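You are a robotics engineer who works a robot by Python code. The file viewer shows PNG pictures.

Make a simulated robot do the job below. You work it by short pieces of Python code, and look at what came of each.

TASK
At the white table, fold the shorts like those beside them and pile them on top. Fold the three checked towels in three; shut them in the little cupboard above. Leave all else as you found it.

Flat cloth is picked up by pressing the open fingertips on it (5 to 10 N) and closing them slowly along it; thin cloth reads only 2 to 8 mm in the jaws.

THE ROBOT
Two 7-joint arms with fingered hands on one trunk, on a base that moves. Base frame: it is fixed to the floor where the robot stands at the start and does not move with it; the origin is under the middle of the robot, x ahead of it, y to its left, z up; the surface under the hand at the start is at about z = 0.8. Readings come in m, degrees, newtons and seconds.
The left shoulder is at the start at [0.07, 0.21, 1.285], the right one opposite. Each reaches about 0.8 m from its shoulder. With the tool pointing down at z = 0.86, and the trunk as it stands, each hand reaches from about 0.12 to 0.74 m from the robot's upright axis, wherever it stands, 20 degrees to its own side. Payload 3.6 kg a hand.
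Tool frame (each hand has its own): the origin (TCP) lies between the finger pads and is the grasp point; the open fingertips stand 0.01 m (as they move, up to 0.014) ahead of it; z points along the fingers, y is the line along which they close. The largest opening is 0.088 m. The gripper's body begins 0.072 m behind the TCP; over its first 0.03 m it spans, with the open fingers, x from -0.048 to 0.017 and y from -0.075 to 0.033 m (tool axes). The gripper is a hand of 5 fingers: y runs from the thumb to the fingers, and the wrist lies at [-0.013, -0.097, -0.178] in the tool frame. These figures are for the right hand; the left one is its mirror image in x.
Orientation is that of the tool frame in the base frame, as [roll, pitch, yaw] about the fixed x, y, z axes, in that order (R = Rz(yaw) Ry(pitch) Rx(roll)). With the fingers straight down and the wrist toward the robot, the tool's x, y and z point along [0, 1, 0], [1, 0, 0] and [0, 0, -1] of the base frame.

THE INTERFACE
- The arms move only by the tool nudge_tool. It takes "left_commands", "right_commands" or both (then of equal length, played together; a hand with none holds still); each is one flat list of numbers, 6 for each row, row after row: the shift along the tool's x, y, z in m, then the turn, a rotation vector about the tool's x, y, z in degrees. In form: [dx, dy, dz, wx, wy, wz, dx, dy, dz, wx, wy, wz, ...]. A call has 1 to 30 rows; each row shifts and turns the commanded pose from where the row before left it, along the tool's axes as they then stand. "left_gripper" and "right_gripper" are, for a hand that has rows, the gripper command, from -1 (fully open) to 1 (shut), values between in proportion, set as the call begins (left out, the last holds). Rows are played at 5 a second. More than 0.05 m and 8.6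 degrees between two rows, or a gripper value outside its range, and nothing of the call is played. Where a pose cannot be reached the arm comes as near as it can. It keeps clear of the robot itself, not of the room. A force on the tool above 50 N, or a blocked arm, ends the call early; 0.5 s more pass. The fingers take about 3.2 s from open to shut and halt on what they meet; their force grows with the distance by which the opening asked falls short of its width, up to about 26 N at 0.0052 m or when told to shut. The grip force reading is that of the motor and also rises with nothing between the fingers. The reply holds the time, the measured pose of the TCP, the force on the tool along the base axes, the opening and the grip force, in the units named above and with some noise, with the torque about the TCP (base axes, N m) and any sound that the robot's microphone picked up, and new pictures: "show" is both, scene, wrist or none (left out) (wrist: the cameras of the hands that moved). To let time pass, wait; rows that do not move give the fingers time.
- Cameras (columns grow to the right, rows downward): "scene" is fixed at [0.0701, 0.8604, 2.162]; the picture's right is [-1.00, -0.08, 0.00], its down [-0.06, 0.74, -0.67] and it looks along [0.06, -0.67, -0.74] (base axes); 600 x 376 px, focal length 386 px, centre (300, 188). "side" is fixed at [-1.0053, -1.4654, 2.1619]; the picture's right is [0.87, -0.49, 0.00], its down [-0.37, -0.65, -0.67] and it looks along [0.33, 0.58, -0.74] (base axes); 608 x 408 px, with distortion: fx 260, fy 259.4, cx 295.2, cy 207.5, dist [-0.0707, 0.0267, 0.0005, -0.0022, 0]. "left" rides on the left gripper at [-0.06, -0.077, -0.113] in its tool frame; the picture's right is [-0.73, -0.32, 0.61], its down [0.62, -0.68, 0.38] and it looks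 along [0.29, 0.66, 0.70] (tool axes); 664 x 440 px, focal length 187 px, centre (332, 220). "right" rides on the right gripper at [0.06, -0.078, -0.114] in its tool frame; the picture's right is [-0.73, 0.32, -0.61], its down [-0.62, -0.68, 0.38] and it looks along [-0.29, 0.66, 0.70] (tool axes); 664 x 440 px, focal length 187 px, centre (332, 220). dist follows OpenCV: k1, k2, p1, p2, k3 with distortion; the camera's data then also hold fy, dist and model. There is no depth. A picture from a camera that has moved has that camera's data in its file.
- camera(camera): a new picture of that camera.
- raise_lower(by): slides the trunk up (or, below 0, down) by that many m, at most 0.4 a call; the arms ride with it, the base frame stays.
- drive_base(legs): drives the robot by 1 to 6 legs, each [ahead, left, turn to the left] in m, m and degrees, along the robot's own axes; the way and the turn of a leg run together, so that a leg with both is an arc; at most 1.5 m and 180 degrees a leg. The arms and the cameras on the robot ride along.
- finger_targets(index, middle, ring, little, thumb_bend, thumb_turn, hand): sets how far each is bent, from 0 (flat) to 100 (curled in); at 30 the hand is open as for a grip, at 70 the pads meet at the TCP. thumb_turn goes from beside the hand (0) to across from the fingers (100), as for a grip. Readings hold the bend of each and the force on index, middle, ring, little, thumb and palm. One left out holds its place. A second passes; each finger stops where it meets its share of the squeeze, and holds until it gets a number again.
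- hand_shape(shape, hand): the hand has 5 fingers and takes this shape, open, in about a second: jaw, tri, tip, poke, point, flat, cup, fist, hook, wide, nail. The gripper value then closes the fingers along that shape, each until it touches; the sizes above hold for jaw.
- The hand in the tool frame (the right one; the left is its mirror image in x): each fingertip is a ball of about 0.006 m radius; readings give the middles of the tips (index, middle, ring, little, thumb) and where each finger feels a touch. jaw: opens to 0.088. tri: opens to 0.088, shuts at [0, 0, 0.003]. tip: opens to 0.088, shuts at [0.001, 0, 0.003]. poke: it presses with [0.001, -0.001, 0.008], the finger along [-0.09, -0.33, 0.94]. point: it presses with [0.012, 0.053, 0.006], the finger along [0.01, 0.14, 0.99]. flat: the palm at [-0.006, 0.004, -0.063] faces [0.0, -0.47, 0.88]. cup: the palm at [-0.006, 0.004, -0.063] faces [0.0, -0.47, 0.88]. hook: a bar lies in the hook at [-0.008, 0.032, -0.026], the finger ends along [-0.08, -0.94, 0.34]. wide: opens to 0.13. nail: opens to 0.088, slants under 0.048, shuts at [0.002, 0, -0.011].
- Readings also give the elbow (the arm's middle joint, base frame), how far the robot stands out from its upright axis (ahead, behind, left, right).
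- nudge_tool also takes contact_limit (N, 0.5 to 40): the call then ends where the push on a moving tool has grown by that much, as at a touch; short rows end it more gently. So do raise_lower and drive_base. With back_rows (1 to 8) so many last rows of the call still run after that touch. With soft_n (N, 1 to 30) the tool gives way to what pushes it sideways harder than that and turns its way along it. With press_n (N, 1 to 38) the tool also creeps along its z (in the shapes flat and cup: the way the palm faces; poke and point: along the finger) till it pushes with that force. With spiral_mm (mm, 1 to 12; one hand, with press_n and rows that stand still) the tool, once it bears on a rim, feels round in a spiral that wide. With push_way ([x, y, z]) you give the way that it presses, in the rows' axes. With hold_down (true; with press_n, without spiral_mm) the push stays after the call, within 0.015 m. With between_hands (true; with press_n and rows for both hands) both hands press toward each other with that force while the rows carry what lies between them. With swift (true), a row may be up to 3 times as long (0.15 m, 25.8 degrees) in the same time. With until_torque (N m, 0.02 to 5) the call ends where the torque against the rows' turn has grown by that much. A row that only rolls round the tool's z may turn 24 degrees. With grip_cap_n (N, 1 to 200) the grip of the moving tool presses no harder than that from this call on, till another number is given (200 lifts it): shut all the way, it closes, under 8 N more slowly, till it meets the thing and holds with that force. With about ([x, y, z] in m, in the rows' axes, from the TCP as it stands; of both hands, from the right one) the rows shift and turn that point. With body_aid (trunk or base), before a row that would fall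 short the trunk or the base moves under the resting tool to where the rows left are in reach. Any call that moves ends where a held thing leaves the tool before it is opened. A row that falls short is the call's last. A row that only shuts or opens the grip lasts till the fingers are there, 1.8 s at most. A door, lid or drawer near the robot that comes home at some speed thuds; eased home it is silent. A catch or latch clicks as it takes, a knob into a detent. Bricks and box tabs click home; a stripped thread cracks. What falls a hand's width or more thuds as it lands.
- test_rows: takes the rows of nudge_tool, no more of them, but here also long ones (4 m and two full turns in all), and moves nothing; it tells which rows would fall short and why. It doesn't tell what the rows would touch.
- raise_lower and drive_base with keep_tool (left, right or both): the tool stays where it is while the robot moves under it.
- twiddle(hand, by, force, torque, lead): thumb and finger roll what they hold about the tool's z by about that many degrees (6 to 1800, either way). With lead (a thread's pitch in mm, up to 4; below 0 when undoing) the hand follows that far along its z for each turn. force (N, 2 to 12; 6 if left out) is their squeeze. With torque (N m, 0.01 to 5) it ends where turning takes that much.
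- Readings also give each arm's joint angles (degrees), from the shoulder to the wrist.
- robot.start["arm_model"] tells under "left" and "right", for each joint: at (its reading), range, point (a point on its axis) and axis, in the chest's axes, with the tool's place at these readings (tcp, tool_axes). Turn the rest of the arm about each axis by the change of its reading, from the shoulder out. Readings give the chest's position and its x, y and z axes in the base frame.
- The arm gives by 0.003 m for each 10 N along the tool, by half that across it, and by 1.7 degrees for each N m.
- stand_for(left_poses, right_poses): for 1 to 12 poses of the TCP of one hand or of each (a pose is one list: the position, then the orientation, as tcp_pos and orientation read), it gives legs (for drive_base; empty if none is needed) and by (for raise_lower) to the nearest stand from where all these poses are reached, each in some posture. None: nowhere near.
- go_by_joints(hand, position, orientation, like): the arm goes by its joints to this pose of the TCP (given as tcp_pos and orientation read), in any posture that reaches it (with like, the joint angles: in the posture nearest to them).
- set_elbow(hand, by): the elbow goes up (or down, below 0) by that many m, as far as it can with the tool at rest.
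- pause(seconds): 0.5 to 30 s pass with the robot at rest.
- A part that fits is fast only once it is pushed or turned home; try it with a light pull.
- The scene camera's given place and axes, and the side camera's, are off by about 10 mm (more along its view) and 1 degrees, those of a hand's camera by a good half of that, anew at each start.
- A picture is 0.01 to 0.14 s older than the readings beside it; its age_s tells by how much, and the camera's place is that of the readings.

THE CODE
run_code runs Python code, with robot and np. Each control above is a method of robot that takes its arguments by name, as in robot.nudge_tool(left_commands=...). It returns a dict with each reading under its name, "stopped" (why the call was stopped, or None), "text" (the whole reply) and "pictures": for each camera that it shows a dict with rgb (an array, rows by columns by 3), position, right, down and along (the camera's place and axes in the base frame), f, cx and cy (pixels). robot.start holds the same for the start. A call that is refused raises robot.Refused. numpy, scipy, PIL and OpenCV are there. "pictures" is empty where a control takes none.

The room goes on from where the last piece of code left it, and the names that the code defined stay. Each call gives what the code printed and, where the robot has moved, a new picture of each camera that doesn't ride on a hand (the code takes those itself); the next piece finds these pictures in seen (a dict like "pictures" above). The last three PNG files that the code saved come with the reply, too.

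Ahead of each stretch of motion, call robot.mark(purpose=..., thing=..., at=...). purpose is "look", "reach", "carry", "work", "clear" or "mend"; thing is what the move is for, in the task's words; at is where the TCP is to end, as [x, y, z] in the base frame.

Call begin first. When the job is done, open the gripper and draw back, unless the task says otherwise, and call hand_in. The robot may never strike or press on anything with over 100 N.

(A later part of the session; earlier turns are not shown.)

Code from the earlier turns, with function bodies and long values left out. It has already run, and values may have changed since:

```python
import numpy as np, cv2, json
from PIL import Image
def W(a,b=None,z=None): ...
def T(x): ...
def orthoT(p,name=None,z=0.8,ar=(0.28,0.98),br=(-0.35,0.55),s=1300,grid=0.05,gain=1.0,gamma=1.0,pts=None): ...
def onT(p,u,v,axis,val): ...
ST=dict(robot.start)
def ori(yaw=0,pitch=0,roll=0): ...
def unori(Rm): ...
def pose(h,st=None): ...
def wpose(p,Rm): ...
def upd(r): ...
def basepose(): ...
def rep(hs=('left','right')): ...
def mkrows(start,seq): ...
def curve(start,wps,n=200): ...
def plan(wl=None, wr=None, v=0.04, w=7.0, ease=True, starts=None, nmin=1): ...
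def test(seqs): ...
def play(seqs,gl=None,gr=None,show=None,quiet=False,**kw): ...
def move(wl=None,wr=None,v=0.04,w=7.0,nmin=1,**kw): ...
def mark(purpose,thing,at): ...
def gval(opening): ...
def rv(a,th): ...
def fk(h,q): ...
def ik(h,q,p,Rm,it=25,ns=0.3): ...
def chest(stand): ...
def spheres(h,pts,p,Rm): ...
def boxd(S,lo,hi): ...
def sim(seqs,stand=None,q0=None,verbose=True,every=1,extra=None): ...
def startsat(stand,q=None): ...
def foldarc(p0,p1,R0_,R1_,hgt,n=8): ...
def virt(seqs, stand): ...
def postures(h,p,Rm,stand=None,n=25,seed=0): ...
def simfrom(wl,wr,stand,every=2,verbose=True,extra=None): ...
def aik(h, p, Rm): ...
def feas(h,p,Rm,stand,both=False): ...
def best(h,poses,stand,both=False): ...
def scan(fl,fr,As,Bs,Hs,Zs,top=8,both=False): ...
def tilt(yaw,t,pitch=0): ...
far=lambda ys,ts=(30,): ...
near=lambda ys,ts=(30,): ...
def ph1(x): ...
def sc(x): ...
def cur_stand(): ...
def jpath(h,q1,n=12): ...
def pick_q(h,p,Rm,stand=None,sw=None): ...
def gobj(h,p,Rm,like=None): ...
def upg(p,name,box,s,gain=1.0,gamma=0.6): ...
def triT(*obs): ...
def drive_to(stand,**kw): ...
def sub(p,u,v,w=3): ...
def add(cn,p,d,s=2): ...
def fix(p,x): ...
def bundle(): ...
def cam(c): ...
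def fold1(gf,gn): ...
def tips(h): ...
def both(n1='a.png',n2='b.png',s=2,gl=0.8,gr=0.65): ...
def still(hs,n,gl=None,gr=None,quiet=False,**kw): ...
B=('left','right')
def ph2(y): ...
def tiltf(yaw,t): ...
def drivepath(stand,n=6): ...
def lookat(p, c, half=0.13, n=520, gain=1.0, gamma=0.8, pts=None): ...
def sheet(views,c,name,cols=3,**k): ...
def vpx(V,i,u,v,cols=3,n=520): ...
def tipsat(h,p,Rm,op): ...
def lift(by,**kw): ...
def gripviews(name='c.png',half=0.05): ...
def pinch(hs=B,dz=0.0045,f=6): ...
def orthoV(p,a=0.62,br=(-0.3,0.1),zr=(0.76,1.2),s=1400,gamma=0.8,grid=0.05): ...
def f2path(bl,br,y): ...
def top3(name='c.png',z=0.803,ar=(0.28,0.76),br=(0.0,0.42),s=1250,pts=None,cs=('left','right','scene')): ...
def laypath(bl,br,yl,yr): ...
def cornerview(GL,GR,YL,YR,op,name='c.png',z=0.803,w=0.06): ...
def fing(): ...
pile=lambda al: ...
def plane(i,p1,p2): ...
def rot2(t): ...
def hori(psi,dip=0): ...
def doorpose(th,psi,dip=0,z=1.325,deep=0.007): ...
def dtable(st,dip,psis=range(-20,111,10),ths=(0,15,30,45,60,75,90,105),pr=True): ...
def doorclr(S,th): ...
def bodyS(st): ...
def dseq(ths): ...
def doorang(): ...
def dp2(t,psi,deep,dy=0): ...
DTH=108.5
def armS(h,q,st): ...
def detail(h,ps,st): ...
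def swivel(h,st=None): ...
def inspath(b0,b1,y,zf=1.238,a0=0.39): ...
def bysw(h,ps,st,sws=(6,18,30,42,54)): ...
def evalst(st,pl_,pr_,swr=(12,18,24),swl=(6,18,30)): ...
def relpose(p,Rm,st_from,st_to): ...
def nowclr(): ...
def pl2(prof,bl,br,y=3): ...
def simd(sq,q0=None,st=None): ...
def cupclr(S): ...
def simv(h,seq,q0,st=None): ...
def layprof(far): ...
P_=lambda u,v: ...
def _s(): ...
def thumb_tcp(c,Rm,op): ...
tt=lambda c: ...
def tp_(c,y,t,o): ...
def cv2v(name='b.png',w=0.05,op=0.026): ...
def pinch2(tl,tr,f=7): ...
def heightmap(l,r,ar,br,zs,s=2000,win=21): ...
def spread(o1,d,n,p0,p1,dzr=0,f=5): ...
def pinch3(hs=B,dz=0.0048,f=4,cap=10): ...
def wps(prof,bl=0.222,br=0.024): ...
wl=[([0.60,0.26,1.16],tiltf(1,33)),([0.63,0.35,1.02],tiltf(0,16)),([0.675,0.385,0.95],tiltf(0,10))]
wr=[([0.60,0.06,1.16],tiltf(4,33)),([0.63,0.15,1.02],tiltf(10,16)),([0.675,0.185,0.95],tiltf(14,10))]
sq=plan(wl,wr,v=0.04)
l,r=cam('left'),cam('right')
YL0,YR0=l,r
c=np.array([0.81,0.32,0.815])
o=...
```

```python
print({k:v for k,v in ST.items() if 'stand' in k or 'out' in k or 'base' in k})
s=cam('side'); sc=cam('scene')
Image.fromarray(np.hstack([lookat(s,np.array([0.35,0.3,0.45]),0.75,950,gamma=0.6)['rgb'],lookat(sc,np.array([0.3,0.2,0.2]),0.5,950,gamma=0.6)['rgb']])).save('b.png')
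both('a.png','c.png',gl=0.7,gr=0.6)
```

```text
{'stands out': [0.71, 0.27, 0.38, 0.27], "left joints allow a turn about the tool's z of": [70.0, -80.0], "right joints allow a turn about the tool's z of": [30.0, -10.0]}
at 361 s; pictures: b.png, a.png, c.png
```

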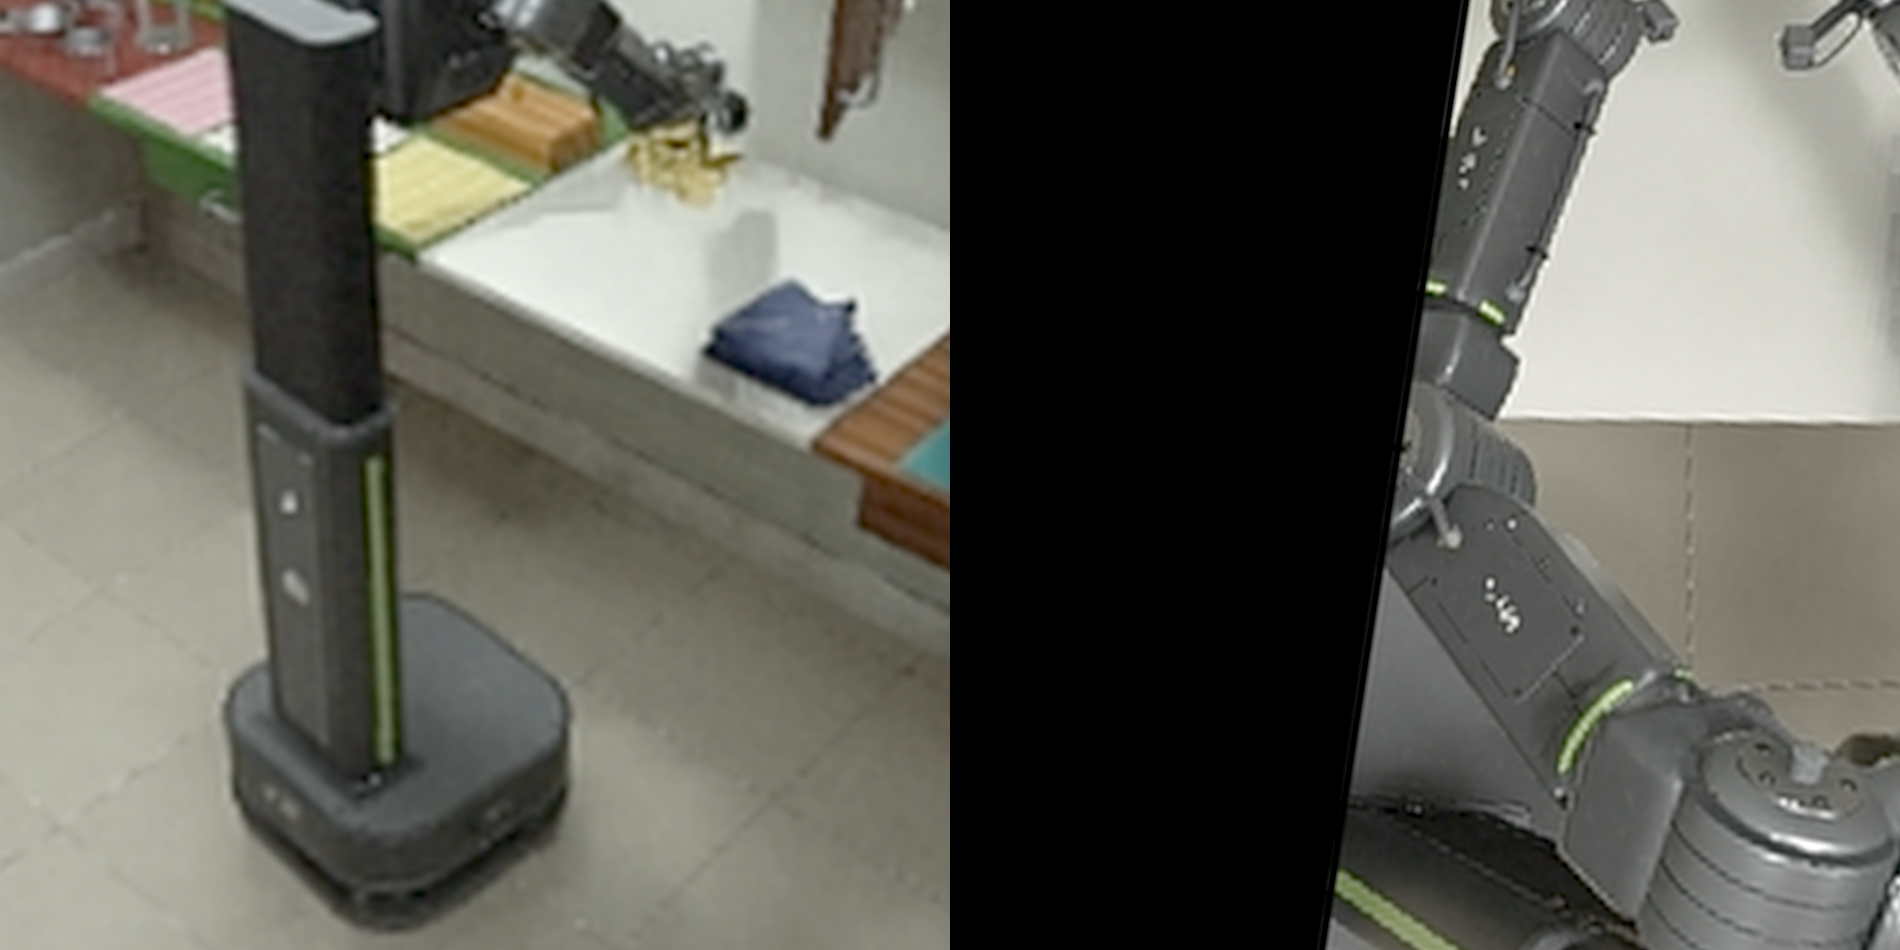

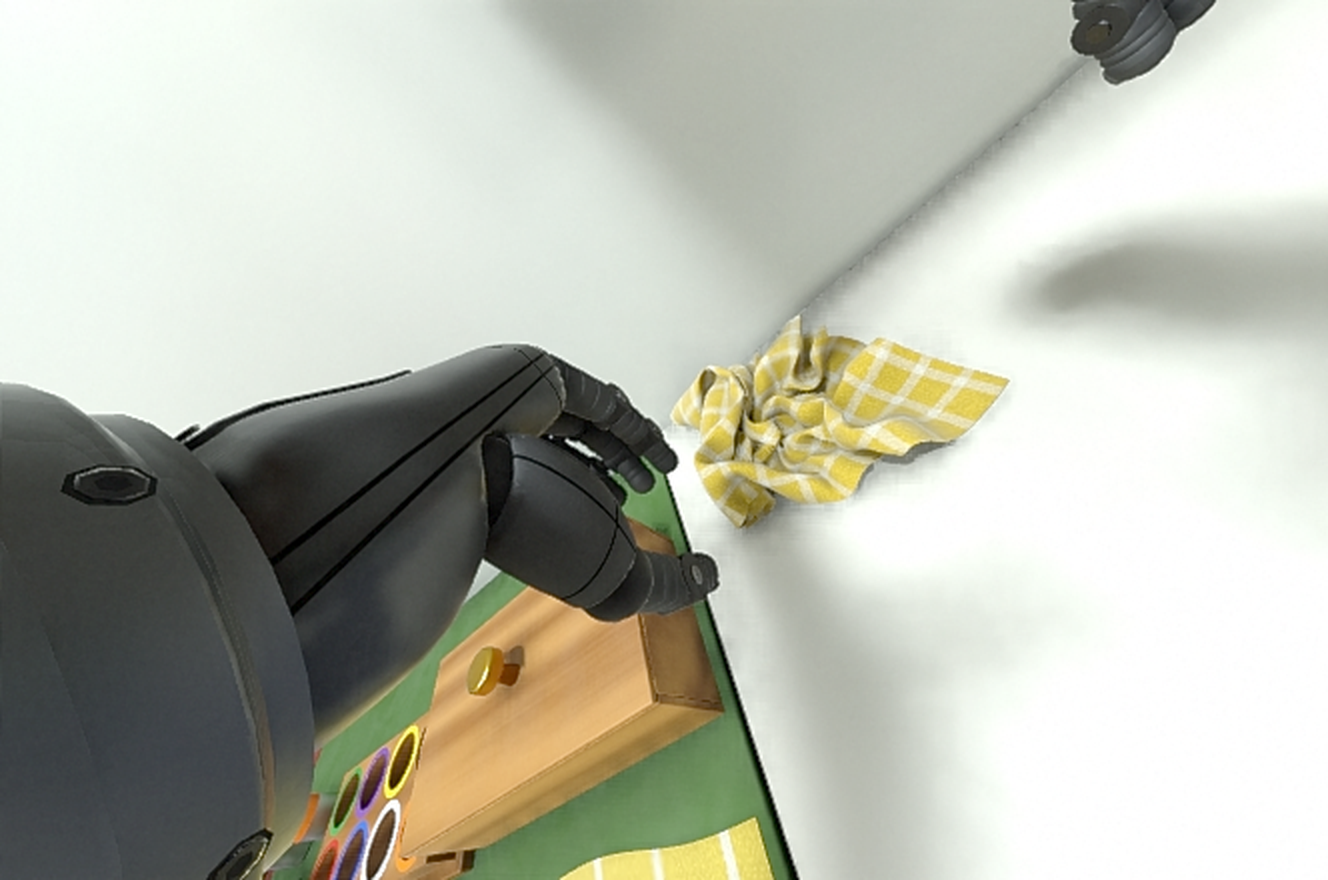

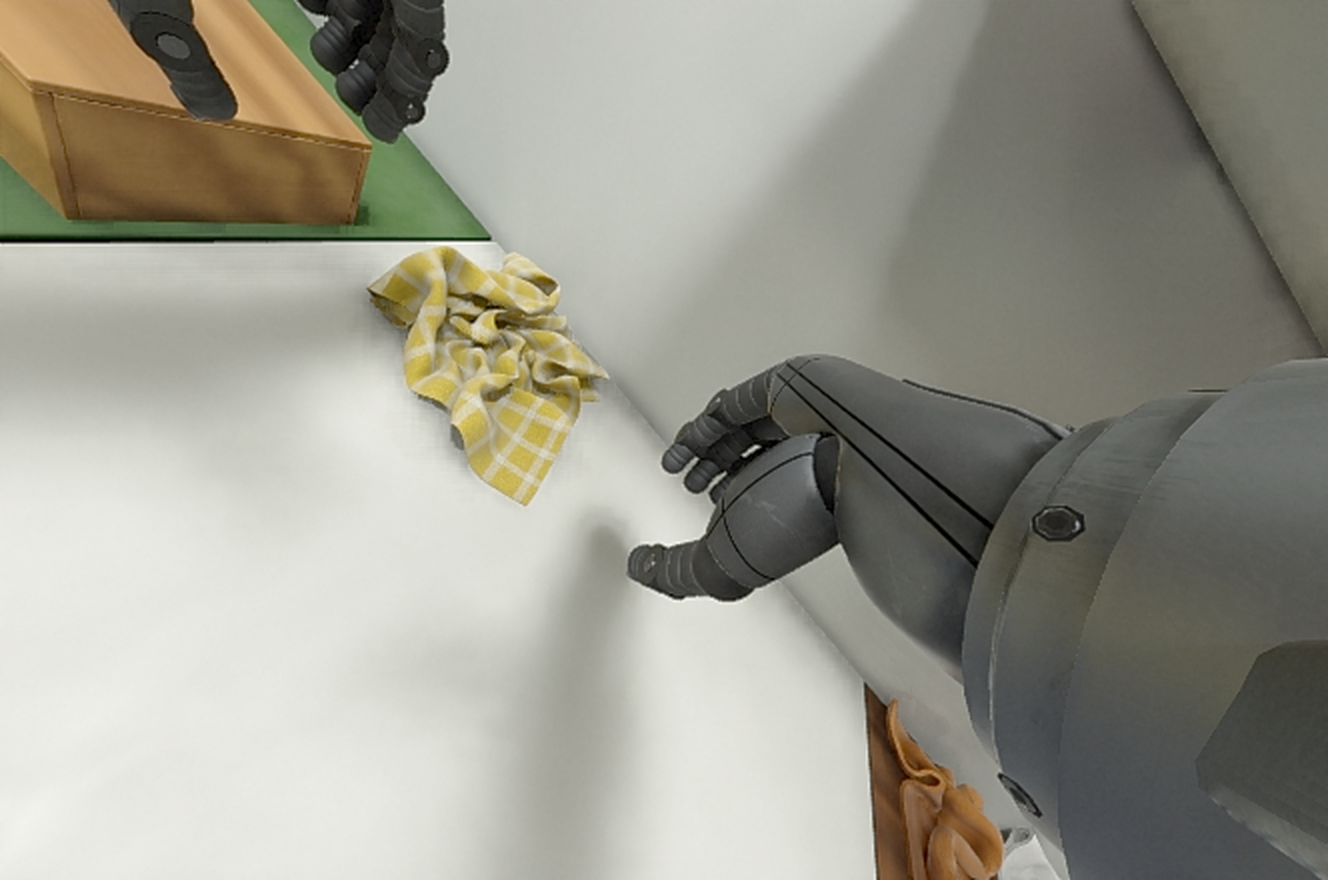

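```python
STY=[0.175,0.30,-5,1.29]
# where is Y1 and its edges
l,r=YL0,YR0
Image.fromarray(np.hstack([orthoT(p,z=0.802,ar=(0.70,0.82),br=(0.20,0.32),s=6500,gamma=g,grid=0.01) for p,g in((l,1.1),(r,0.8))])).save('c.png')
for y0 in (-45,-40,-35,-30):
    print(y0,best('right',[([0.746,0.25,0.812],ori(y0,1))],STY).round(1), best('right',[([0.746,0.25,0.812],ori(y0,1))],[0.19,0.33,-6,1.26]).round(1))
# clearance on the way, tools kept
q={h:ST[h+'_joint angles'] for h in B}
for st in drivepath(STY,5)+[STY]:
    res,q=sim({h:[pose(h)] for h in B},stand=st,q0=q,extra=lambda S:doorclr(S,DTH))
```

```text
-45 12.5 13.5
-40 14.8 15.5
-35 17.0 16.1
-30 19.0 17.4
 err 0.000 margin 18 arms 0.061 cup 0.116 body 0.114 table 0.201 extra 0.151 | qL [ 28.  21. -31.  68.   7. -44.  35.] qR [ 49.  -5. -59.  35.  13. -31.  33.]
 err 0.000 margin 30 arms 0.061 cup 0.116 body 0.116 table 0.201 extra 0.115 | qL [ 22.  22. -31.  79.   2. -49.  40.] qR [ 42.   7. -61.  59.  10. -41.  39.]
 err 0.000 margin 28 arms 0.061 cup 0.116 body 0.124 table 0.201 extra 0.097 | qL [ 16.  22. -32.  88.  -3. -53.  44.] qR [ 36.  15. -61.  74.   7. -46.  42.]
 err 0.000 margin 24 arms 0.061 cup 0.116 body 0.105 table 0.201 extra 0.086 | qL [ 11.  21. -33.  96.  -8. -57.  47.] qR [ 31.  22. -60.  86.   5. -49.  45.]
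 err 0.000 margin 20 arms 0.061 cup 0.116 body 0.076 table 0.201 extra 0.077 | qL [  5.  19. -34. 102. -14. -61.  48.] qR [ 25.  29. -59.  96.   2. -51.  47.]
 err 0.000 margin 1 arms 0.061 cup 0.116 body 0.071 table 0.139 extra 0.098 | qL [  8.  16. -28. 119.  -8. -80.  36.] qR [ 35.  34. -59. 113.  13. -67.  47.]
at 361 s; pictures: c.png
```

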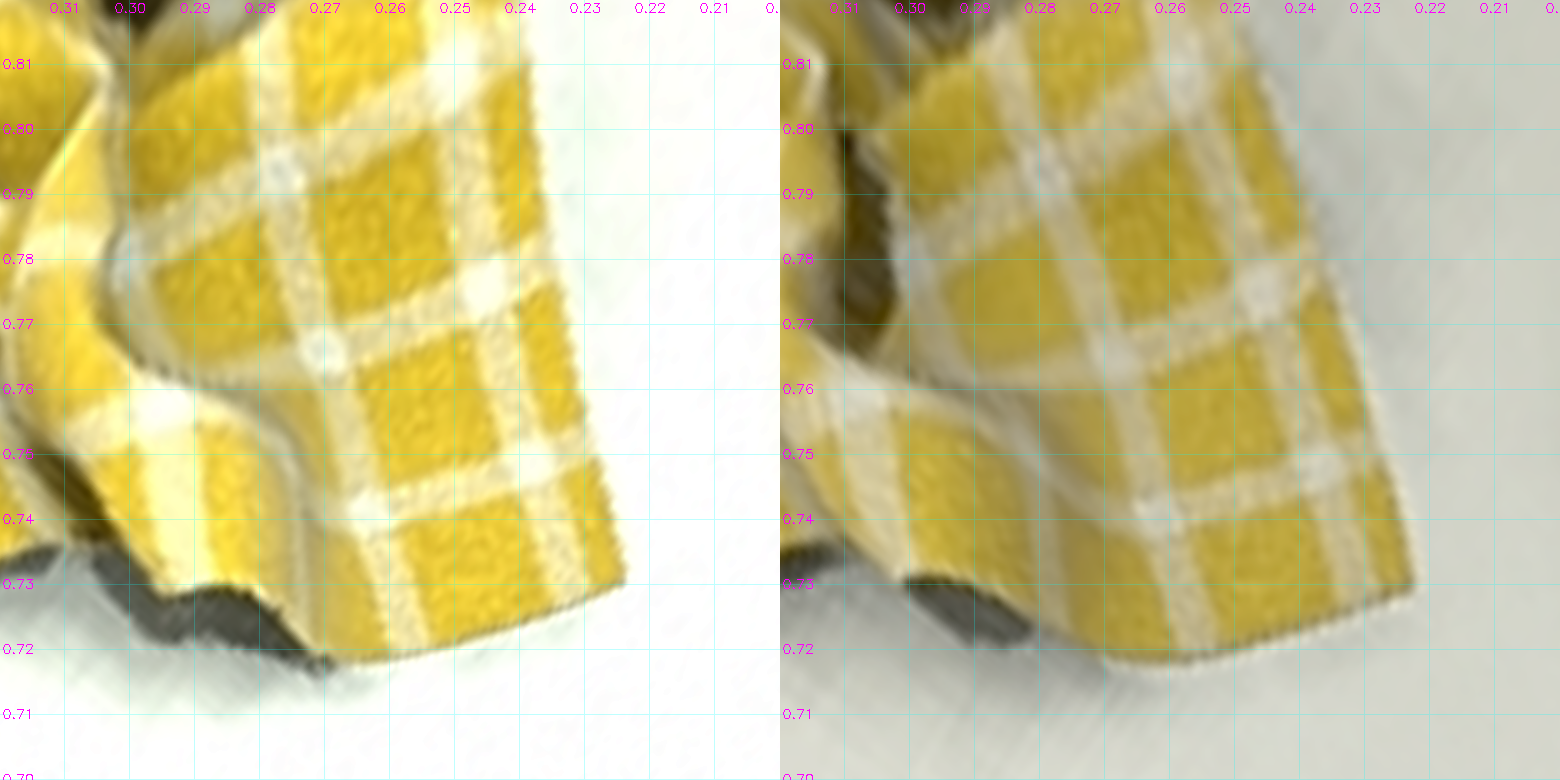

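```python
mark('reach','yellow towel',[0.748,0.25,0.815])
r_=drive_to(STY,keep_tool='both'); print(r_['stopped']); rep(B); nowclr()
wl=[([0.60,0.45,1.0],ori(-12,10)),([0.53,0.475,1.06],ori(-22,14))]
wr=[([0.71,0.205,0.96],ori(-10,4)),([0.735,0.24,0.965],ori(-38,1))]
sq=plan(wl,wr,v=0.035); print(test(sq)[:60]); res,q=sim(sq,extra=lambda S:doorclr(S,DTH))
st2=cur_stand(); st2[3]=1.29
sq3={'left':[(np.array([0.53,0.475,0.95]),ori(-22,14))]*3,'right':[(np.array([0.735,0.24,0.855]),ori(-38,1)),(np.array([0.748,0.25,0.83]),ori(-44,1)),(np.array([0.748,0.25,0.812]),ori(-44,1))]}
res,q=sim(sq3,stand=st2,q0=q,extra=lambda S:doorclr(S,DTH))
```

```text
None
t 365.0 stopped None base [ 0.1746  0.3012 -4.9   ] chestz 1.4
  left [0.6768 0.3838 0.9501] ypr [ 0.2  9.8 -0.2] F [ 0.5 -0.4  0.2] open 0.035 gf 0.1 ff [0.0, 0.1, 0.0, 0.1, 0.0, 0.0] elb [0.321 0.581 1.108] q [5.7, 18.6, -33.8, 101.7, -14.3, -61.1, 48.1]
  right [0.6765 0.1845 0.9508] ypr [14.3  9.7 -2.2] F [ 0.8 -0.4  0.7] open 0.035 gf 0.0 ff [0.0, 0.0, 0.0, 0.1, 0.1, 0.0] elb [ 0.333 -0.041  1.141] q [21.1, 26.3, -52.1, 96.0, 2.9, -50.8, 39.8]
door/cup/swivel {'left': (0.419, 0.149, 24.0), 'right': (0.097, 0.126, 48.0)}
every row is in reach
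left fingertips at the last pose, as n
 err 0.003 margin 1 arms 0.067 cup 0.035 body 0.026 table 0.205 extra 0.105 | qL [-22.  68. -26. 143.  -6. -47.  62.] qR [ 27. -14. -30.  65. -33. -79.  68.]
 err 0.003 margin 1 arms 0.124 cup 0.141 body 0.027 table 0.071 extra 0.229 | qL [-15.  72. -35. 143.  -9. -48.  69.] qR [ 36. -15. -38.  42. -27. -73.  86.]
at 365 s; pictures: scene, side
```

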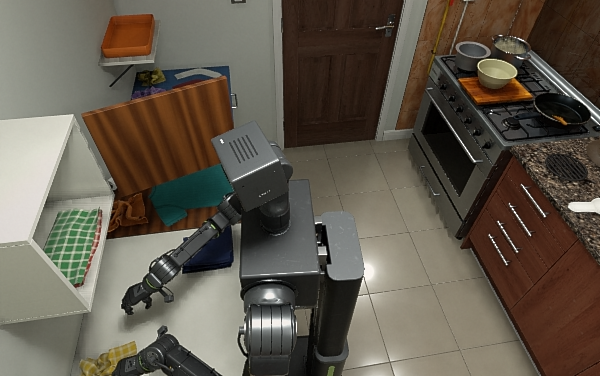

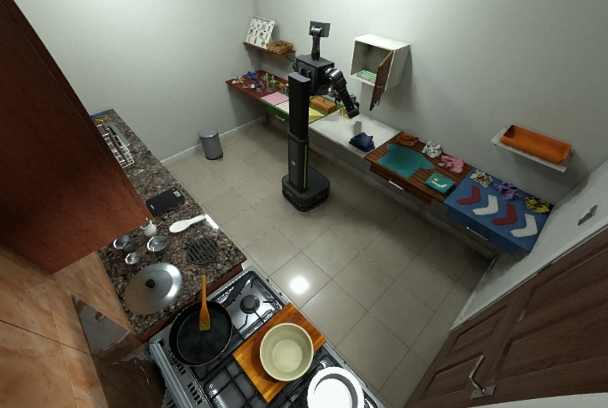

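```python
wl=[([0.665,0.45,1.0],ori(-12,16)),([0.65,0.50,1.045],ori(-25,24))]
wr=[([0.71,0.205,0.95],ori(-8,5)),([0.735,0.238,0.948],ori(-32,2))]
sq=plan(wl,wr,v=0.035); t_=test(sq); print(t_[:60]); res,q=sim(sq,extra=lambda S:doorclr(S,DTH))
sq3={'left':[(np.array([0.65,0.50,0.935]),ori(-25,24))]*3,'right':[(np.array([0.735,0.24,0.838]),ori(-32,2)),(np.array([0.748,0.25,0.825]),ori(-44,1)),(np.array([0.748,0.25,0.812]),ori(-44,1))]}
res2,q=sim(sq3,stand=st2,q0=q,extra=lambda S:doorclr(S,DTH))
if t_.startswith('every') and res[:,2].min()>0.04 and res[:,3].min()>0.04 and res2[:,2].min()>0.03:
    play(sq,gr=gval(0.035)); lift(-0.11); rep(B); nowclr()
    l,r=cam('left'),cam('right')
    Rr=ori(-44,1); pr=np.array([0.7483,0.2502,0.812])
    Image.fromarray(np.hstack([orthoT(p,z=0.802,ar=(0.70,0.82),br=(0.20,0.32),s=6500,gamma=g,grid=0.01,pts=tipsat('right',pr,Rr,0.035)) for p,g in((l,1.1),(r,0.8))])).save('c.png')
```

```text
every row is in reach
left fingertips at the last pose, as n
 err 0.000 margin 6 arms 0.066 cup 0.055 body 0.034 table 0.204 extra 0.105 | qL [ -8.  59. -24. 121.   9. -27.  44.] qR [ 27.  -8. -37.  65. -26. -75.  68.]
 err 0.000 margin 5 arms 0.113 cup 0.161 body 0.033 table 0.071 extra 0.228 | qL [ -7.  60. -25. 121.   7. -27.  46.] qR [ 37. -14. -41.  42. -24. -74.  87.]
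t 368.1 stopped None base [ 0.1746  0.3012 -4.9   ] chestz 1.3998
  left [0.6505 0.5014 1.0443] ypr [-25.1  23.8   0.1] F [ 0.4  0.5 -0.6] open 0.035 gf 0.1 ff [0.0, 0.0, 0.1, 0.1, 0.0, 0.0] elb [0.283 0.757 1.226] q [-9.1, 58.0, -21.9, 120.8, 11.6, -27.4, 40.2]
  right [0.7362 0.2393 0.9473] ypr [-32.    2.   -0.1] F [ 0.4 -0.3 -0.1] open 0.0353 gf 0.1 ff [0.0, 0.0, 0.0, 0.0, 0.1, 0.1] elb [0.408 0.106 1.153] q [32.7, -3.0, -48.6, 64.3, -15.6, -77.8, 75.7]
t 369.9 stopped None base [ 0.1746  0.3012 -4.9   ] chestz 1.2899
  left [0.6508 0.5012 0.9357] ypr [-25.1  23.8   0.1] F [ 0.4  0.4 -0.1] open 0.035 gf 0.1 ff [0.0, 0.1, 0.1, 0.0, 0.0, 0.1] elb [0.284 0.758 1.117] q [-8.9, 58.3, -22.1, 120.9, 11.4, -27.6, 40.7]
  right [0.7362 0.2395 0.8383] ypr [-32.    2.   -0.1] F [ 0.3 -0.9  0.7] open 0.0353 gf 0.1 ff [0.0, 0.1, 0.0, 0.1, 0.0, 0.0] elb [0.408 0.106 1.044] q [32.8, -3.0, -48.7, 64.5, -15.5, -77.9, 75.8]
door/cup/swivel {'left': (0.598, 0.28, 72.0), 'right': (0.216, 0.158, 24.0)}
at 370 s; pictures: scene, side, c.png
```

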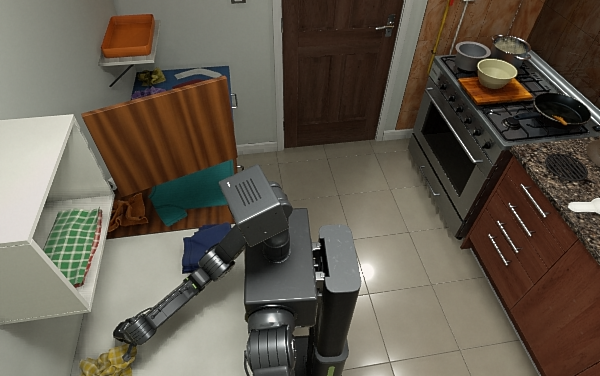

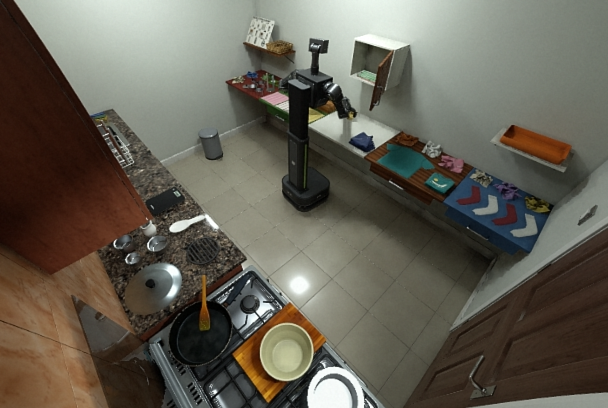

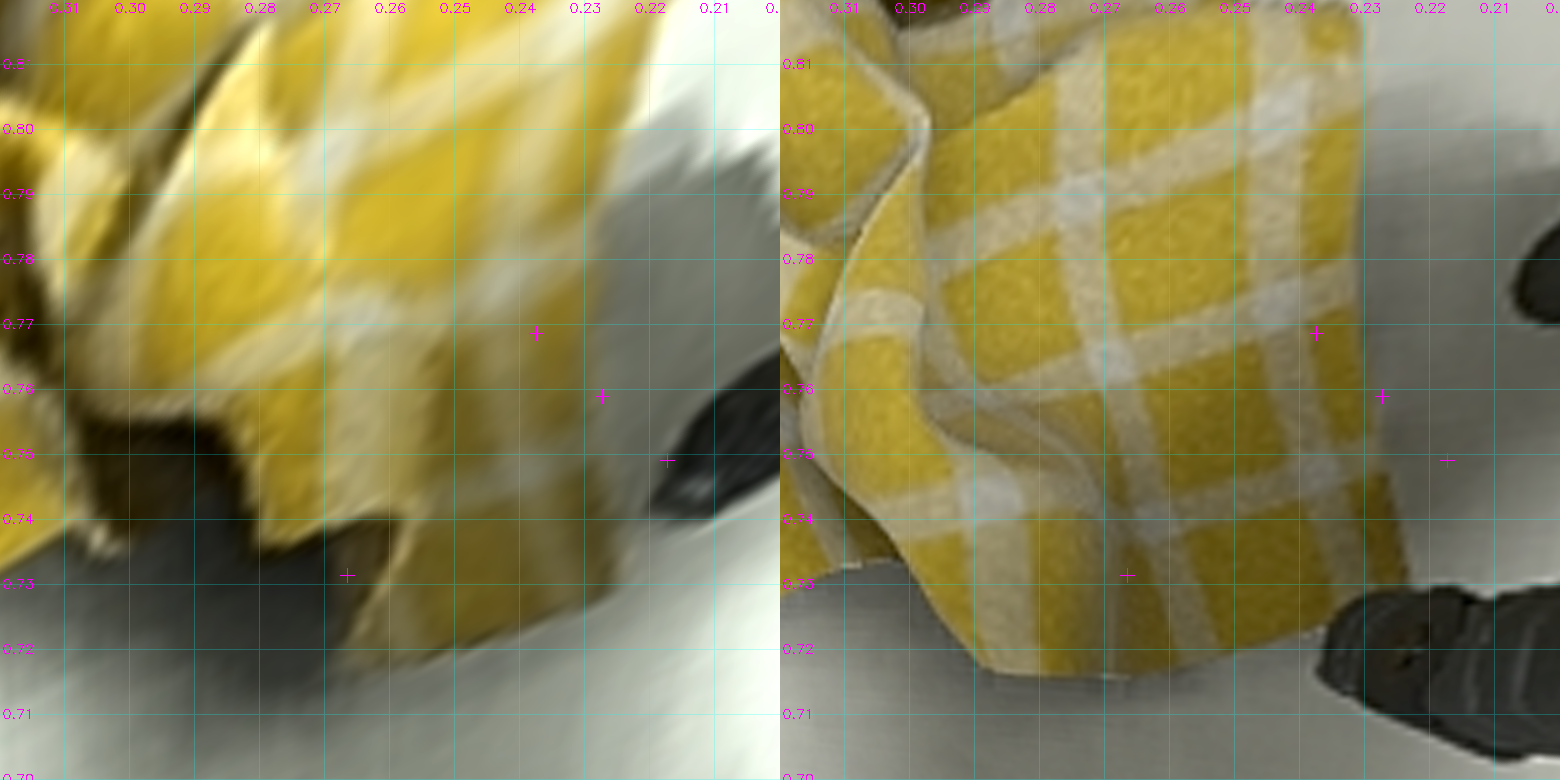

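```python
Rr=ori(-42,1); pr=np.array([0.7475,0.2495,0.817])
sq=plan(None,[(pr+np.array([-0.001,-0.002,0.008]),ori(-40,1)),(pr,Rr)],v=0.012); t_=test(sq); print(t_[:60])
play(sq,grip_cap_n=8)
if np.linalg.norm(pose('right')[0]-pr)<0.003:
    pinch2(None,pr-np.array([0,0,0.0055]),f=6)
    mark('work','yellow towel',[0.57,0.07,0.835])
    p=pose('right')[0]
    move(None,[(p+np.array([-0.018,-0.004,0.022]),ori(-40,3))],v=0.012); fing()
    l,r=cam('left'),cam('right'); p=pose('right')[0]
    Image.fromarray(np.hstack([lookat(l,p,0.07,800,gamma=0.9)['rgb'],lookat(r,p,0.07,800,gamma=0.65)['rgb']])).save('b.png')
```

```text
every row is in reach
right fingertips at the last pose, as 
t 371.2 stopped None base [ 0.1746  0.3012 -4.9   ] chestz 1.2898
  right [0.7479 0.2491 0.8161] ypr [-42.    1.    0.1] F [0.4 0.5 0. ] open 0.0353 gf 0.0 ff [0.0, 0.1, 0.0, 0.1, 0.0, 0.0] elb [0.438 0.136 1.074] q [40.8, -8.7, -55.7, 45.9, -10.0, -76.2, 90.5]
[('right', np.float64(0.8098), 9.1)]
t 374.7 stopped None base [ 0.1746  0.3012 -4.9   ] chestz 1.2898
  right [0.7478 0.2501 0.8107] ypr [-41.9   1.    0.1] F [-0.8 -0.5  5.1] open 0.0 gf 8.2 ff [0.1, 0.0, 0.1, 0.0, 0.0, 0.0] elb [0.438 0.14  1.075] q [41.0, -9.6, -55.6, 43.4, -10.3, -74.5, 90.9]
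left 0.0 0.035 [[-0.0053, 0.0237, 0.0031], [0.0092, 0.0242, 0.0026], [-0.0001, -0.0246, 0.0028]]
right 8.2 0.0 [[0.0046, 0.002, 0.0027], [-0.0096, 0.0009, 0.0046], [-0.0004, -0.0112, 0.0035]]
t 376.1 stopped None base [ 0.1746  0.3012 -4.9   ] chestz 1.2897
  right [0.7295 0.2449 0.8303] ypr [-40.2   2.8  -0.1] F [ 0.1 -0.1 -0.6] open 0.0 gf 7.9 ff [0.0, 0.0, 0.1, 0.1, 0.0, 0.1] elb [0.409 0.127 1.047] q [32.8, -6.8, -48.3, 59.4, -19.9, -81.0, 83.8]
left 0.1 0.035 [[-0.0053, 0.0237, 0.0031], [0.0092, 0.0242, 0.0026], [-0.0001, -0.0246, 0.0028]]
right 7.9 0.0 [[0.0064, 0.0026, 0.0039], [-0.0096, 0.0009, 0.0046], [-0.0004, -0.0112, 0.0035]]
at 376 s; pictures: scene, side, b.png
```

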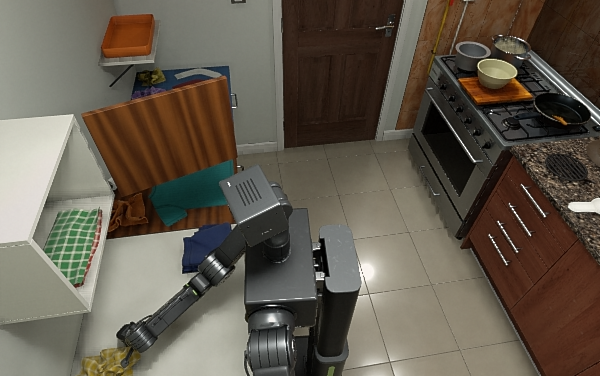

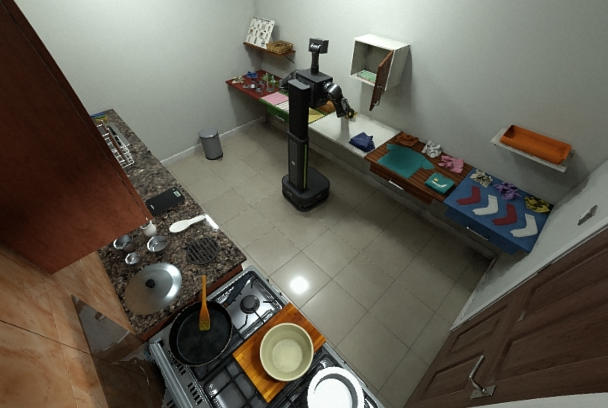

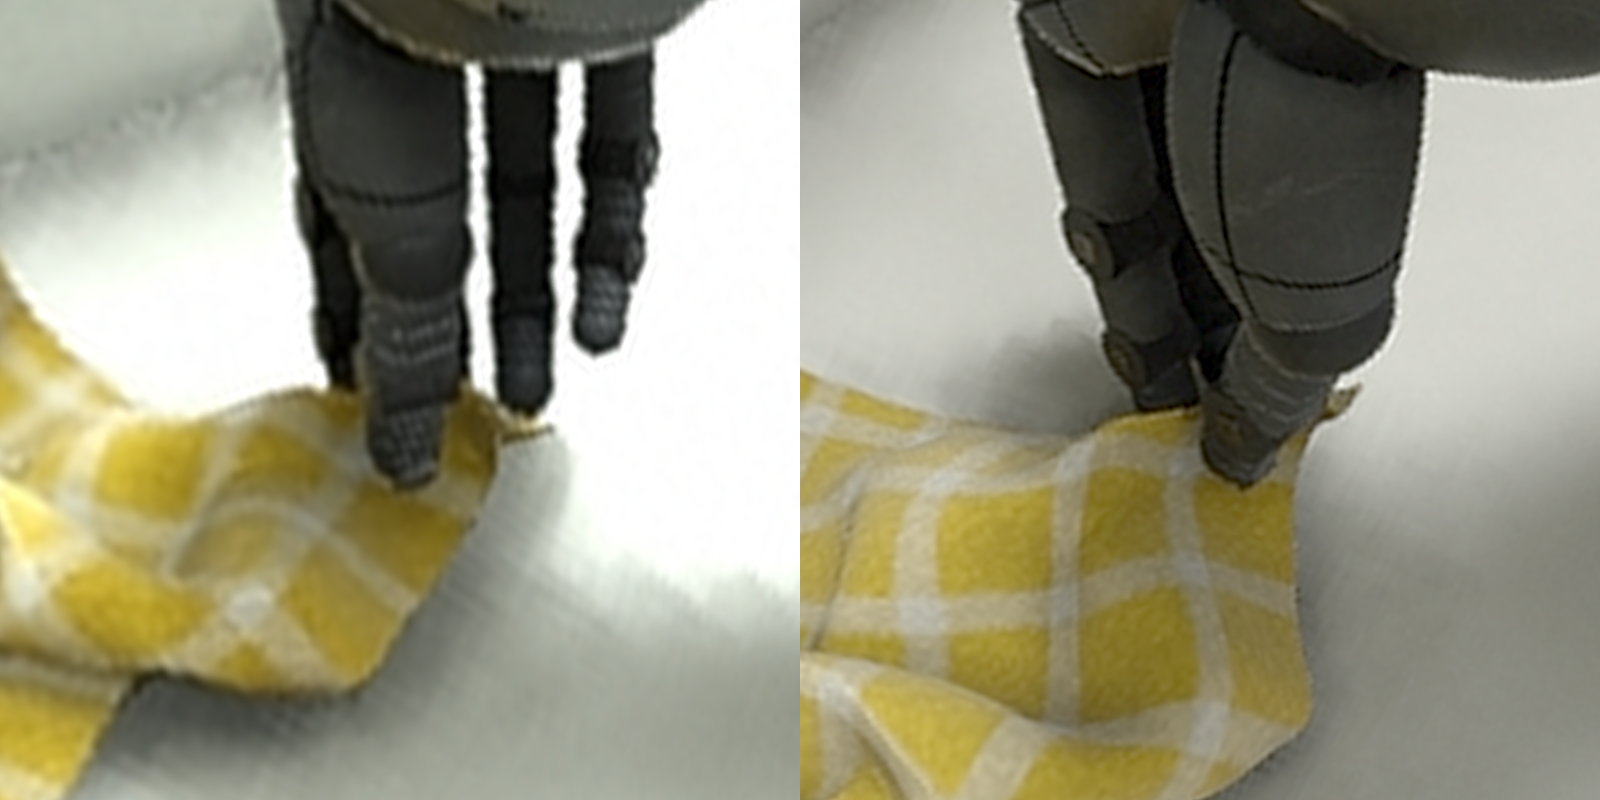

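```python
wr=[([0.66,0.22,0.85],ori(-30,12)),([0.575,0.16,0.86],ori(-22,16))]
sq=plan(None,wr,v=0.022); t_=test(sq); print(t_[:60]); res,q=sim(sq,extra=pile)
if t_.startswith('every'):
    play(sq); fing()
    l,r=cam('left'),cam('right')
    top3('c.png',z=0.806,ar=(0.5,0.95),br=(0.05,0.48),s=1500)
    c=np.array([0.77,0.28,0.815])
    Image.fromarray(np.hstack([lookat(l,c,0.16,950,gamma=1.1)['rgb'],lookat(r,c,0.13,950,gamma=0.8)['rgb']])).save('b.png')
```

```text
every row is in reach
right fingertips at the last pose, as 
 err 0.000 margin 3 arms 0.120 cup 0.172 body -0.016 table 0.091 extra 0.127 | qL [ -9.  58. -22. 121.  11. -28.  41.] qR [-16.   2. -28. 114. -44. -61.  51.]
t 378.5 stopped None base [ 0.1746  0.3012 -4.9   ] chestz 1.2901
  right [0.5749 0.1608 0.8599] ypr [-22.1  16.    0.2] F [0.9 0.8 0.5] open 0.0 gf 8.0 ff [0.0, 0.1, 0.1, 0.1, 0.0, 0.0] elb [0.196 0.037 0.987] q [-8.9, 12.7, -37.4, 113.9, -40.6, -70.2, 61.5]
left 0.1 0.035 [[-0.0053, 0.0237, 0.0031], [0.0092, 0.0242, 0.0026], [-0.0001, -0.0246, 0.0028]]
right 8.0 0.0 [[0.0064, 0.0026, 0.0039], [-0.0096, 0.0009, 0.0046], [0.0017, -0.0107, 0.0031]]
at 379 s; pictures: scene, side, c.png, b.png
```

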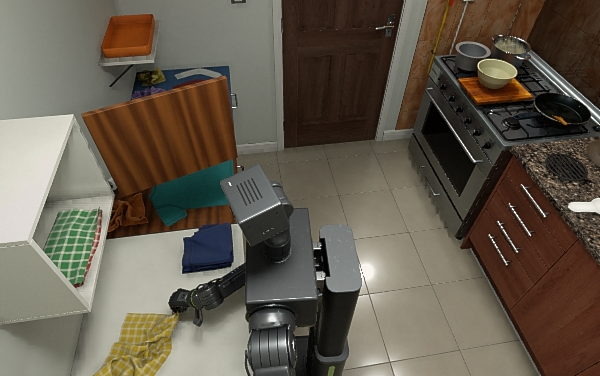

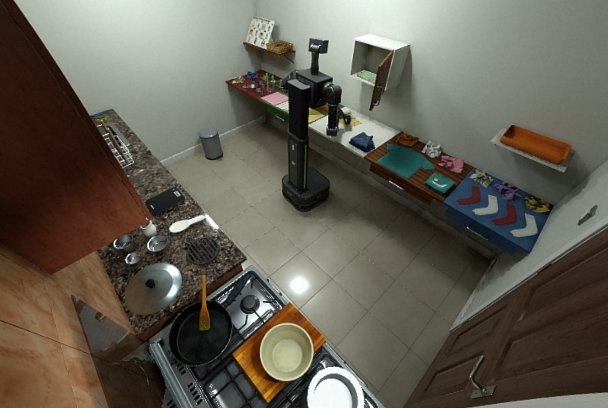

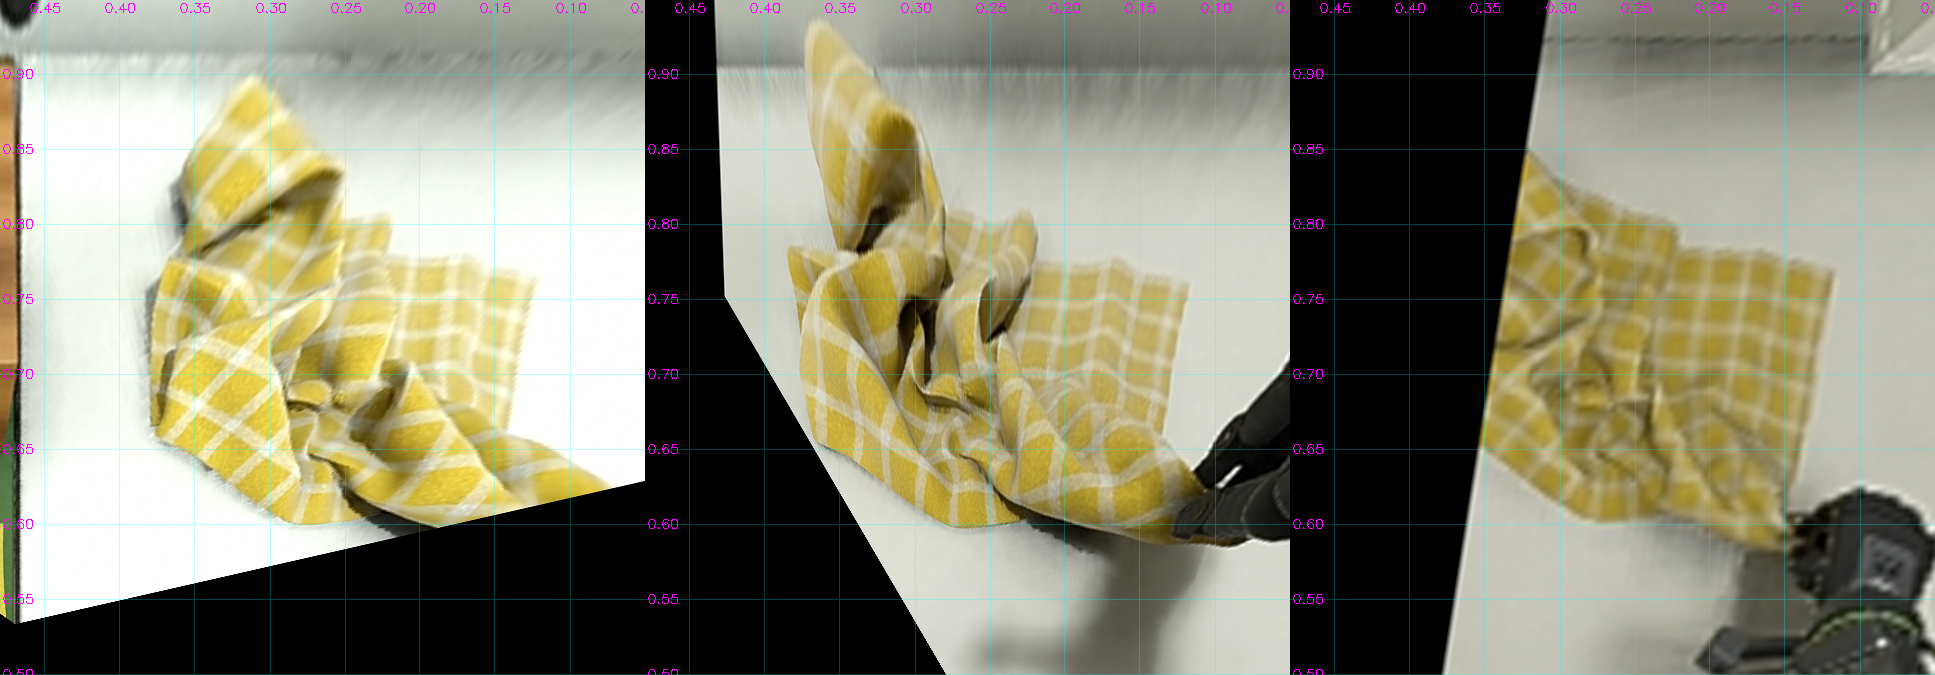

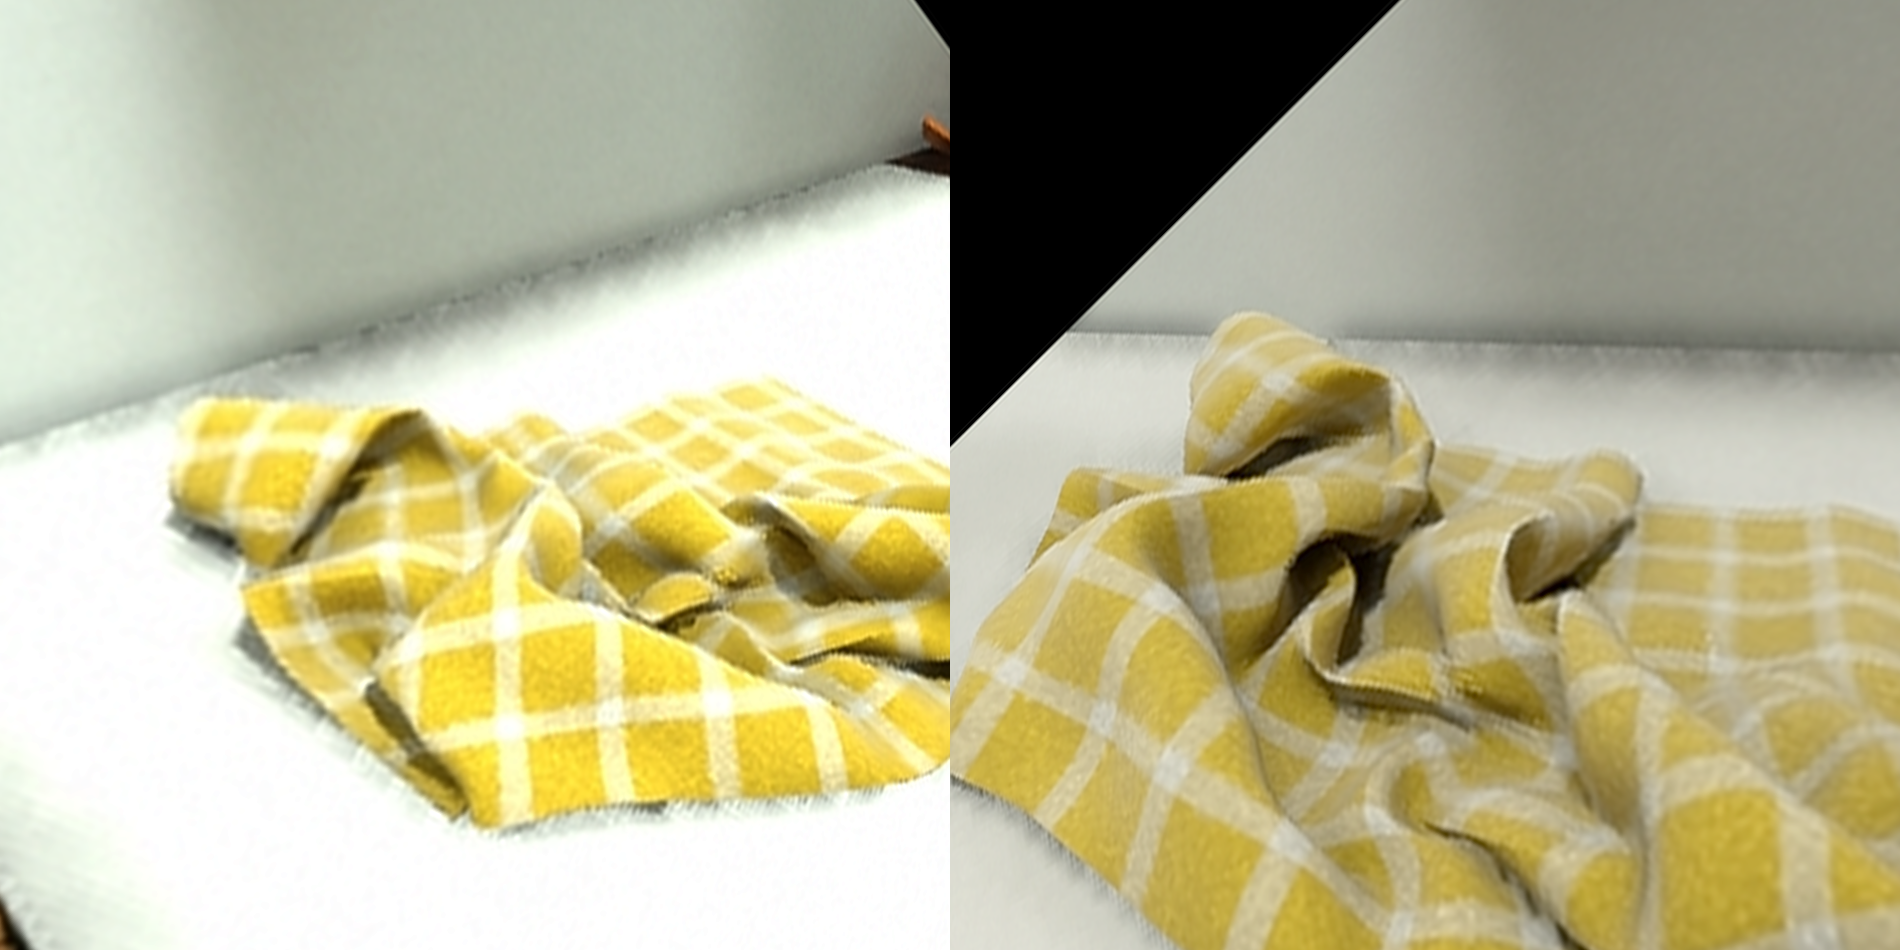

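```python
st=cur_stand()
for y0 in (-75,-65,-55,-45,-35):
    print(y0,[best('left',[([a_,b_,0.812],ori(y0,1))],st).round(1) for a_,b_ in ((0.745,0.145),(0.74,0.10))])
wl=[([0.67,0.36,0.935],ori(-38,14)),([0.715,0.20,0.90],ori(-56,4))]
wr=[([0.58,0.10,0.875],ori(-18,17)),([0.595,0.04,0.895],ori(-12,18))]
sq=plan(wl,wr,v=0.035); t_=test(sq); print(t_[:60]); res,q=sim(sq,extra=pile); print(np.round(res,3))
sq3={'left':[(np.array([0.742,0.135,0.812]),ori(-60,1))]*2,'right':[sq['right'][-1]]*2}
res2,q=sim(sq3,q0=q,extra=pile)
```

```text
-75 [np.float64(-99.0), np.float64(-99.0)]
-65 [np.float64(-99.0), np.float64(-99.0)]
-55 [np.float64(13.8), np.float64(-99.0)]
-45 [np.float64(15.7), np.float64(-99.0)]
-35 [np.float64(15.6), np.float64(-99.0)]
every row is in reach
left fingertips at the last pose, as n
 err 0.000 margin 17 arms 0.127 cup 0.098 body -0.003 table 0.106 extra 0.037 | qL [ 51.  16. -72.  78.  47. -46.   8.] qR [-15.  24. -14. 122. -13. -54.  39.]
[[ 0.    17.267  0.203  0.273 -0.003  0.106  0.121]
 [ 0.    19.965  0.193  0.252 -0.002  0.11   0.107]
 [ 0.    21.324  0.183  0.228  0.003  0.113  0.094]
 [ 0.    22.26   0.173  0.202  0.012  0.116  0.082]
 [ 0.    23.048  0.164  0.173  0.022  0.119  0.07 ]
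 [ 0.    22.873  0.155  0.146  0.033  0.123  0.06 ]
 [ 0.    22.254  0.146  0.123  0.046  0.126  0.052]
 [ 0.    21.855  0.138  0.107  0.058  0.13   0.045]
 [ 0.    21.649  0.132  0.098  0.071  0.134  0.04 ]
 [ 0.    21.607  0.128  0.098  0.081  0.136  0.038]
 [ 0.    21.619  0.127  0.099  0.086  0.138  0.037]]
 err 0.000 margin 6 arms 0.105 cup 0.130 body 0.086 table 0.071 extra 0.037 | qL [ 54. -17. -68.  14.  75. -31. -40.] qR [-15.  24. -14. 122. -13. -54.  39.]
at 379 s; pictures: scene, side
```

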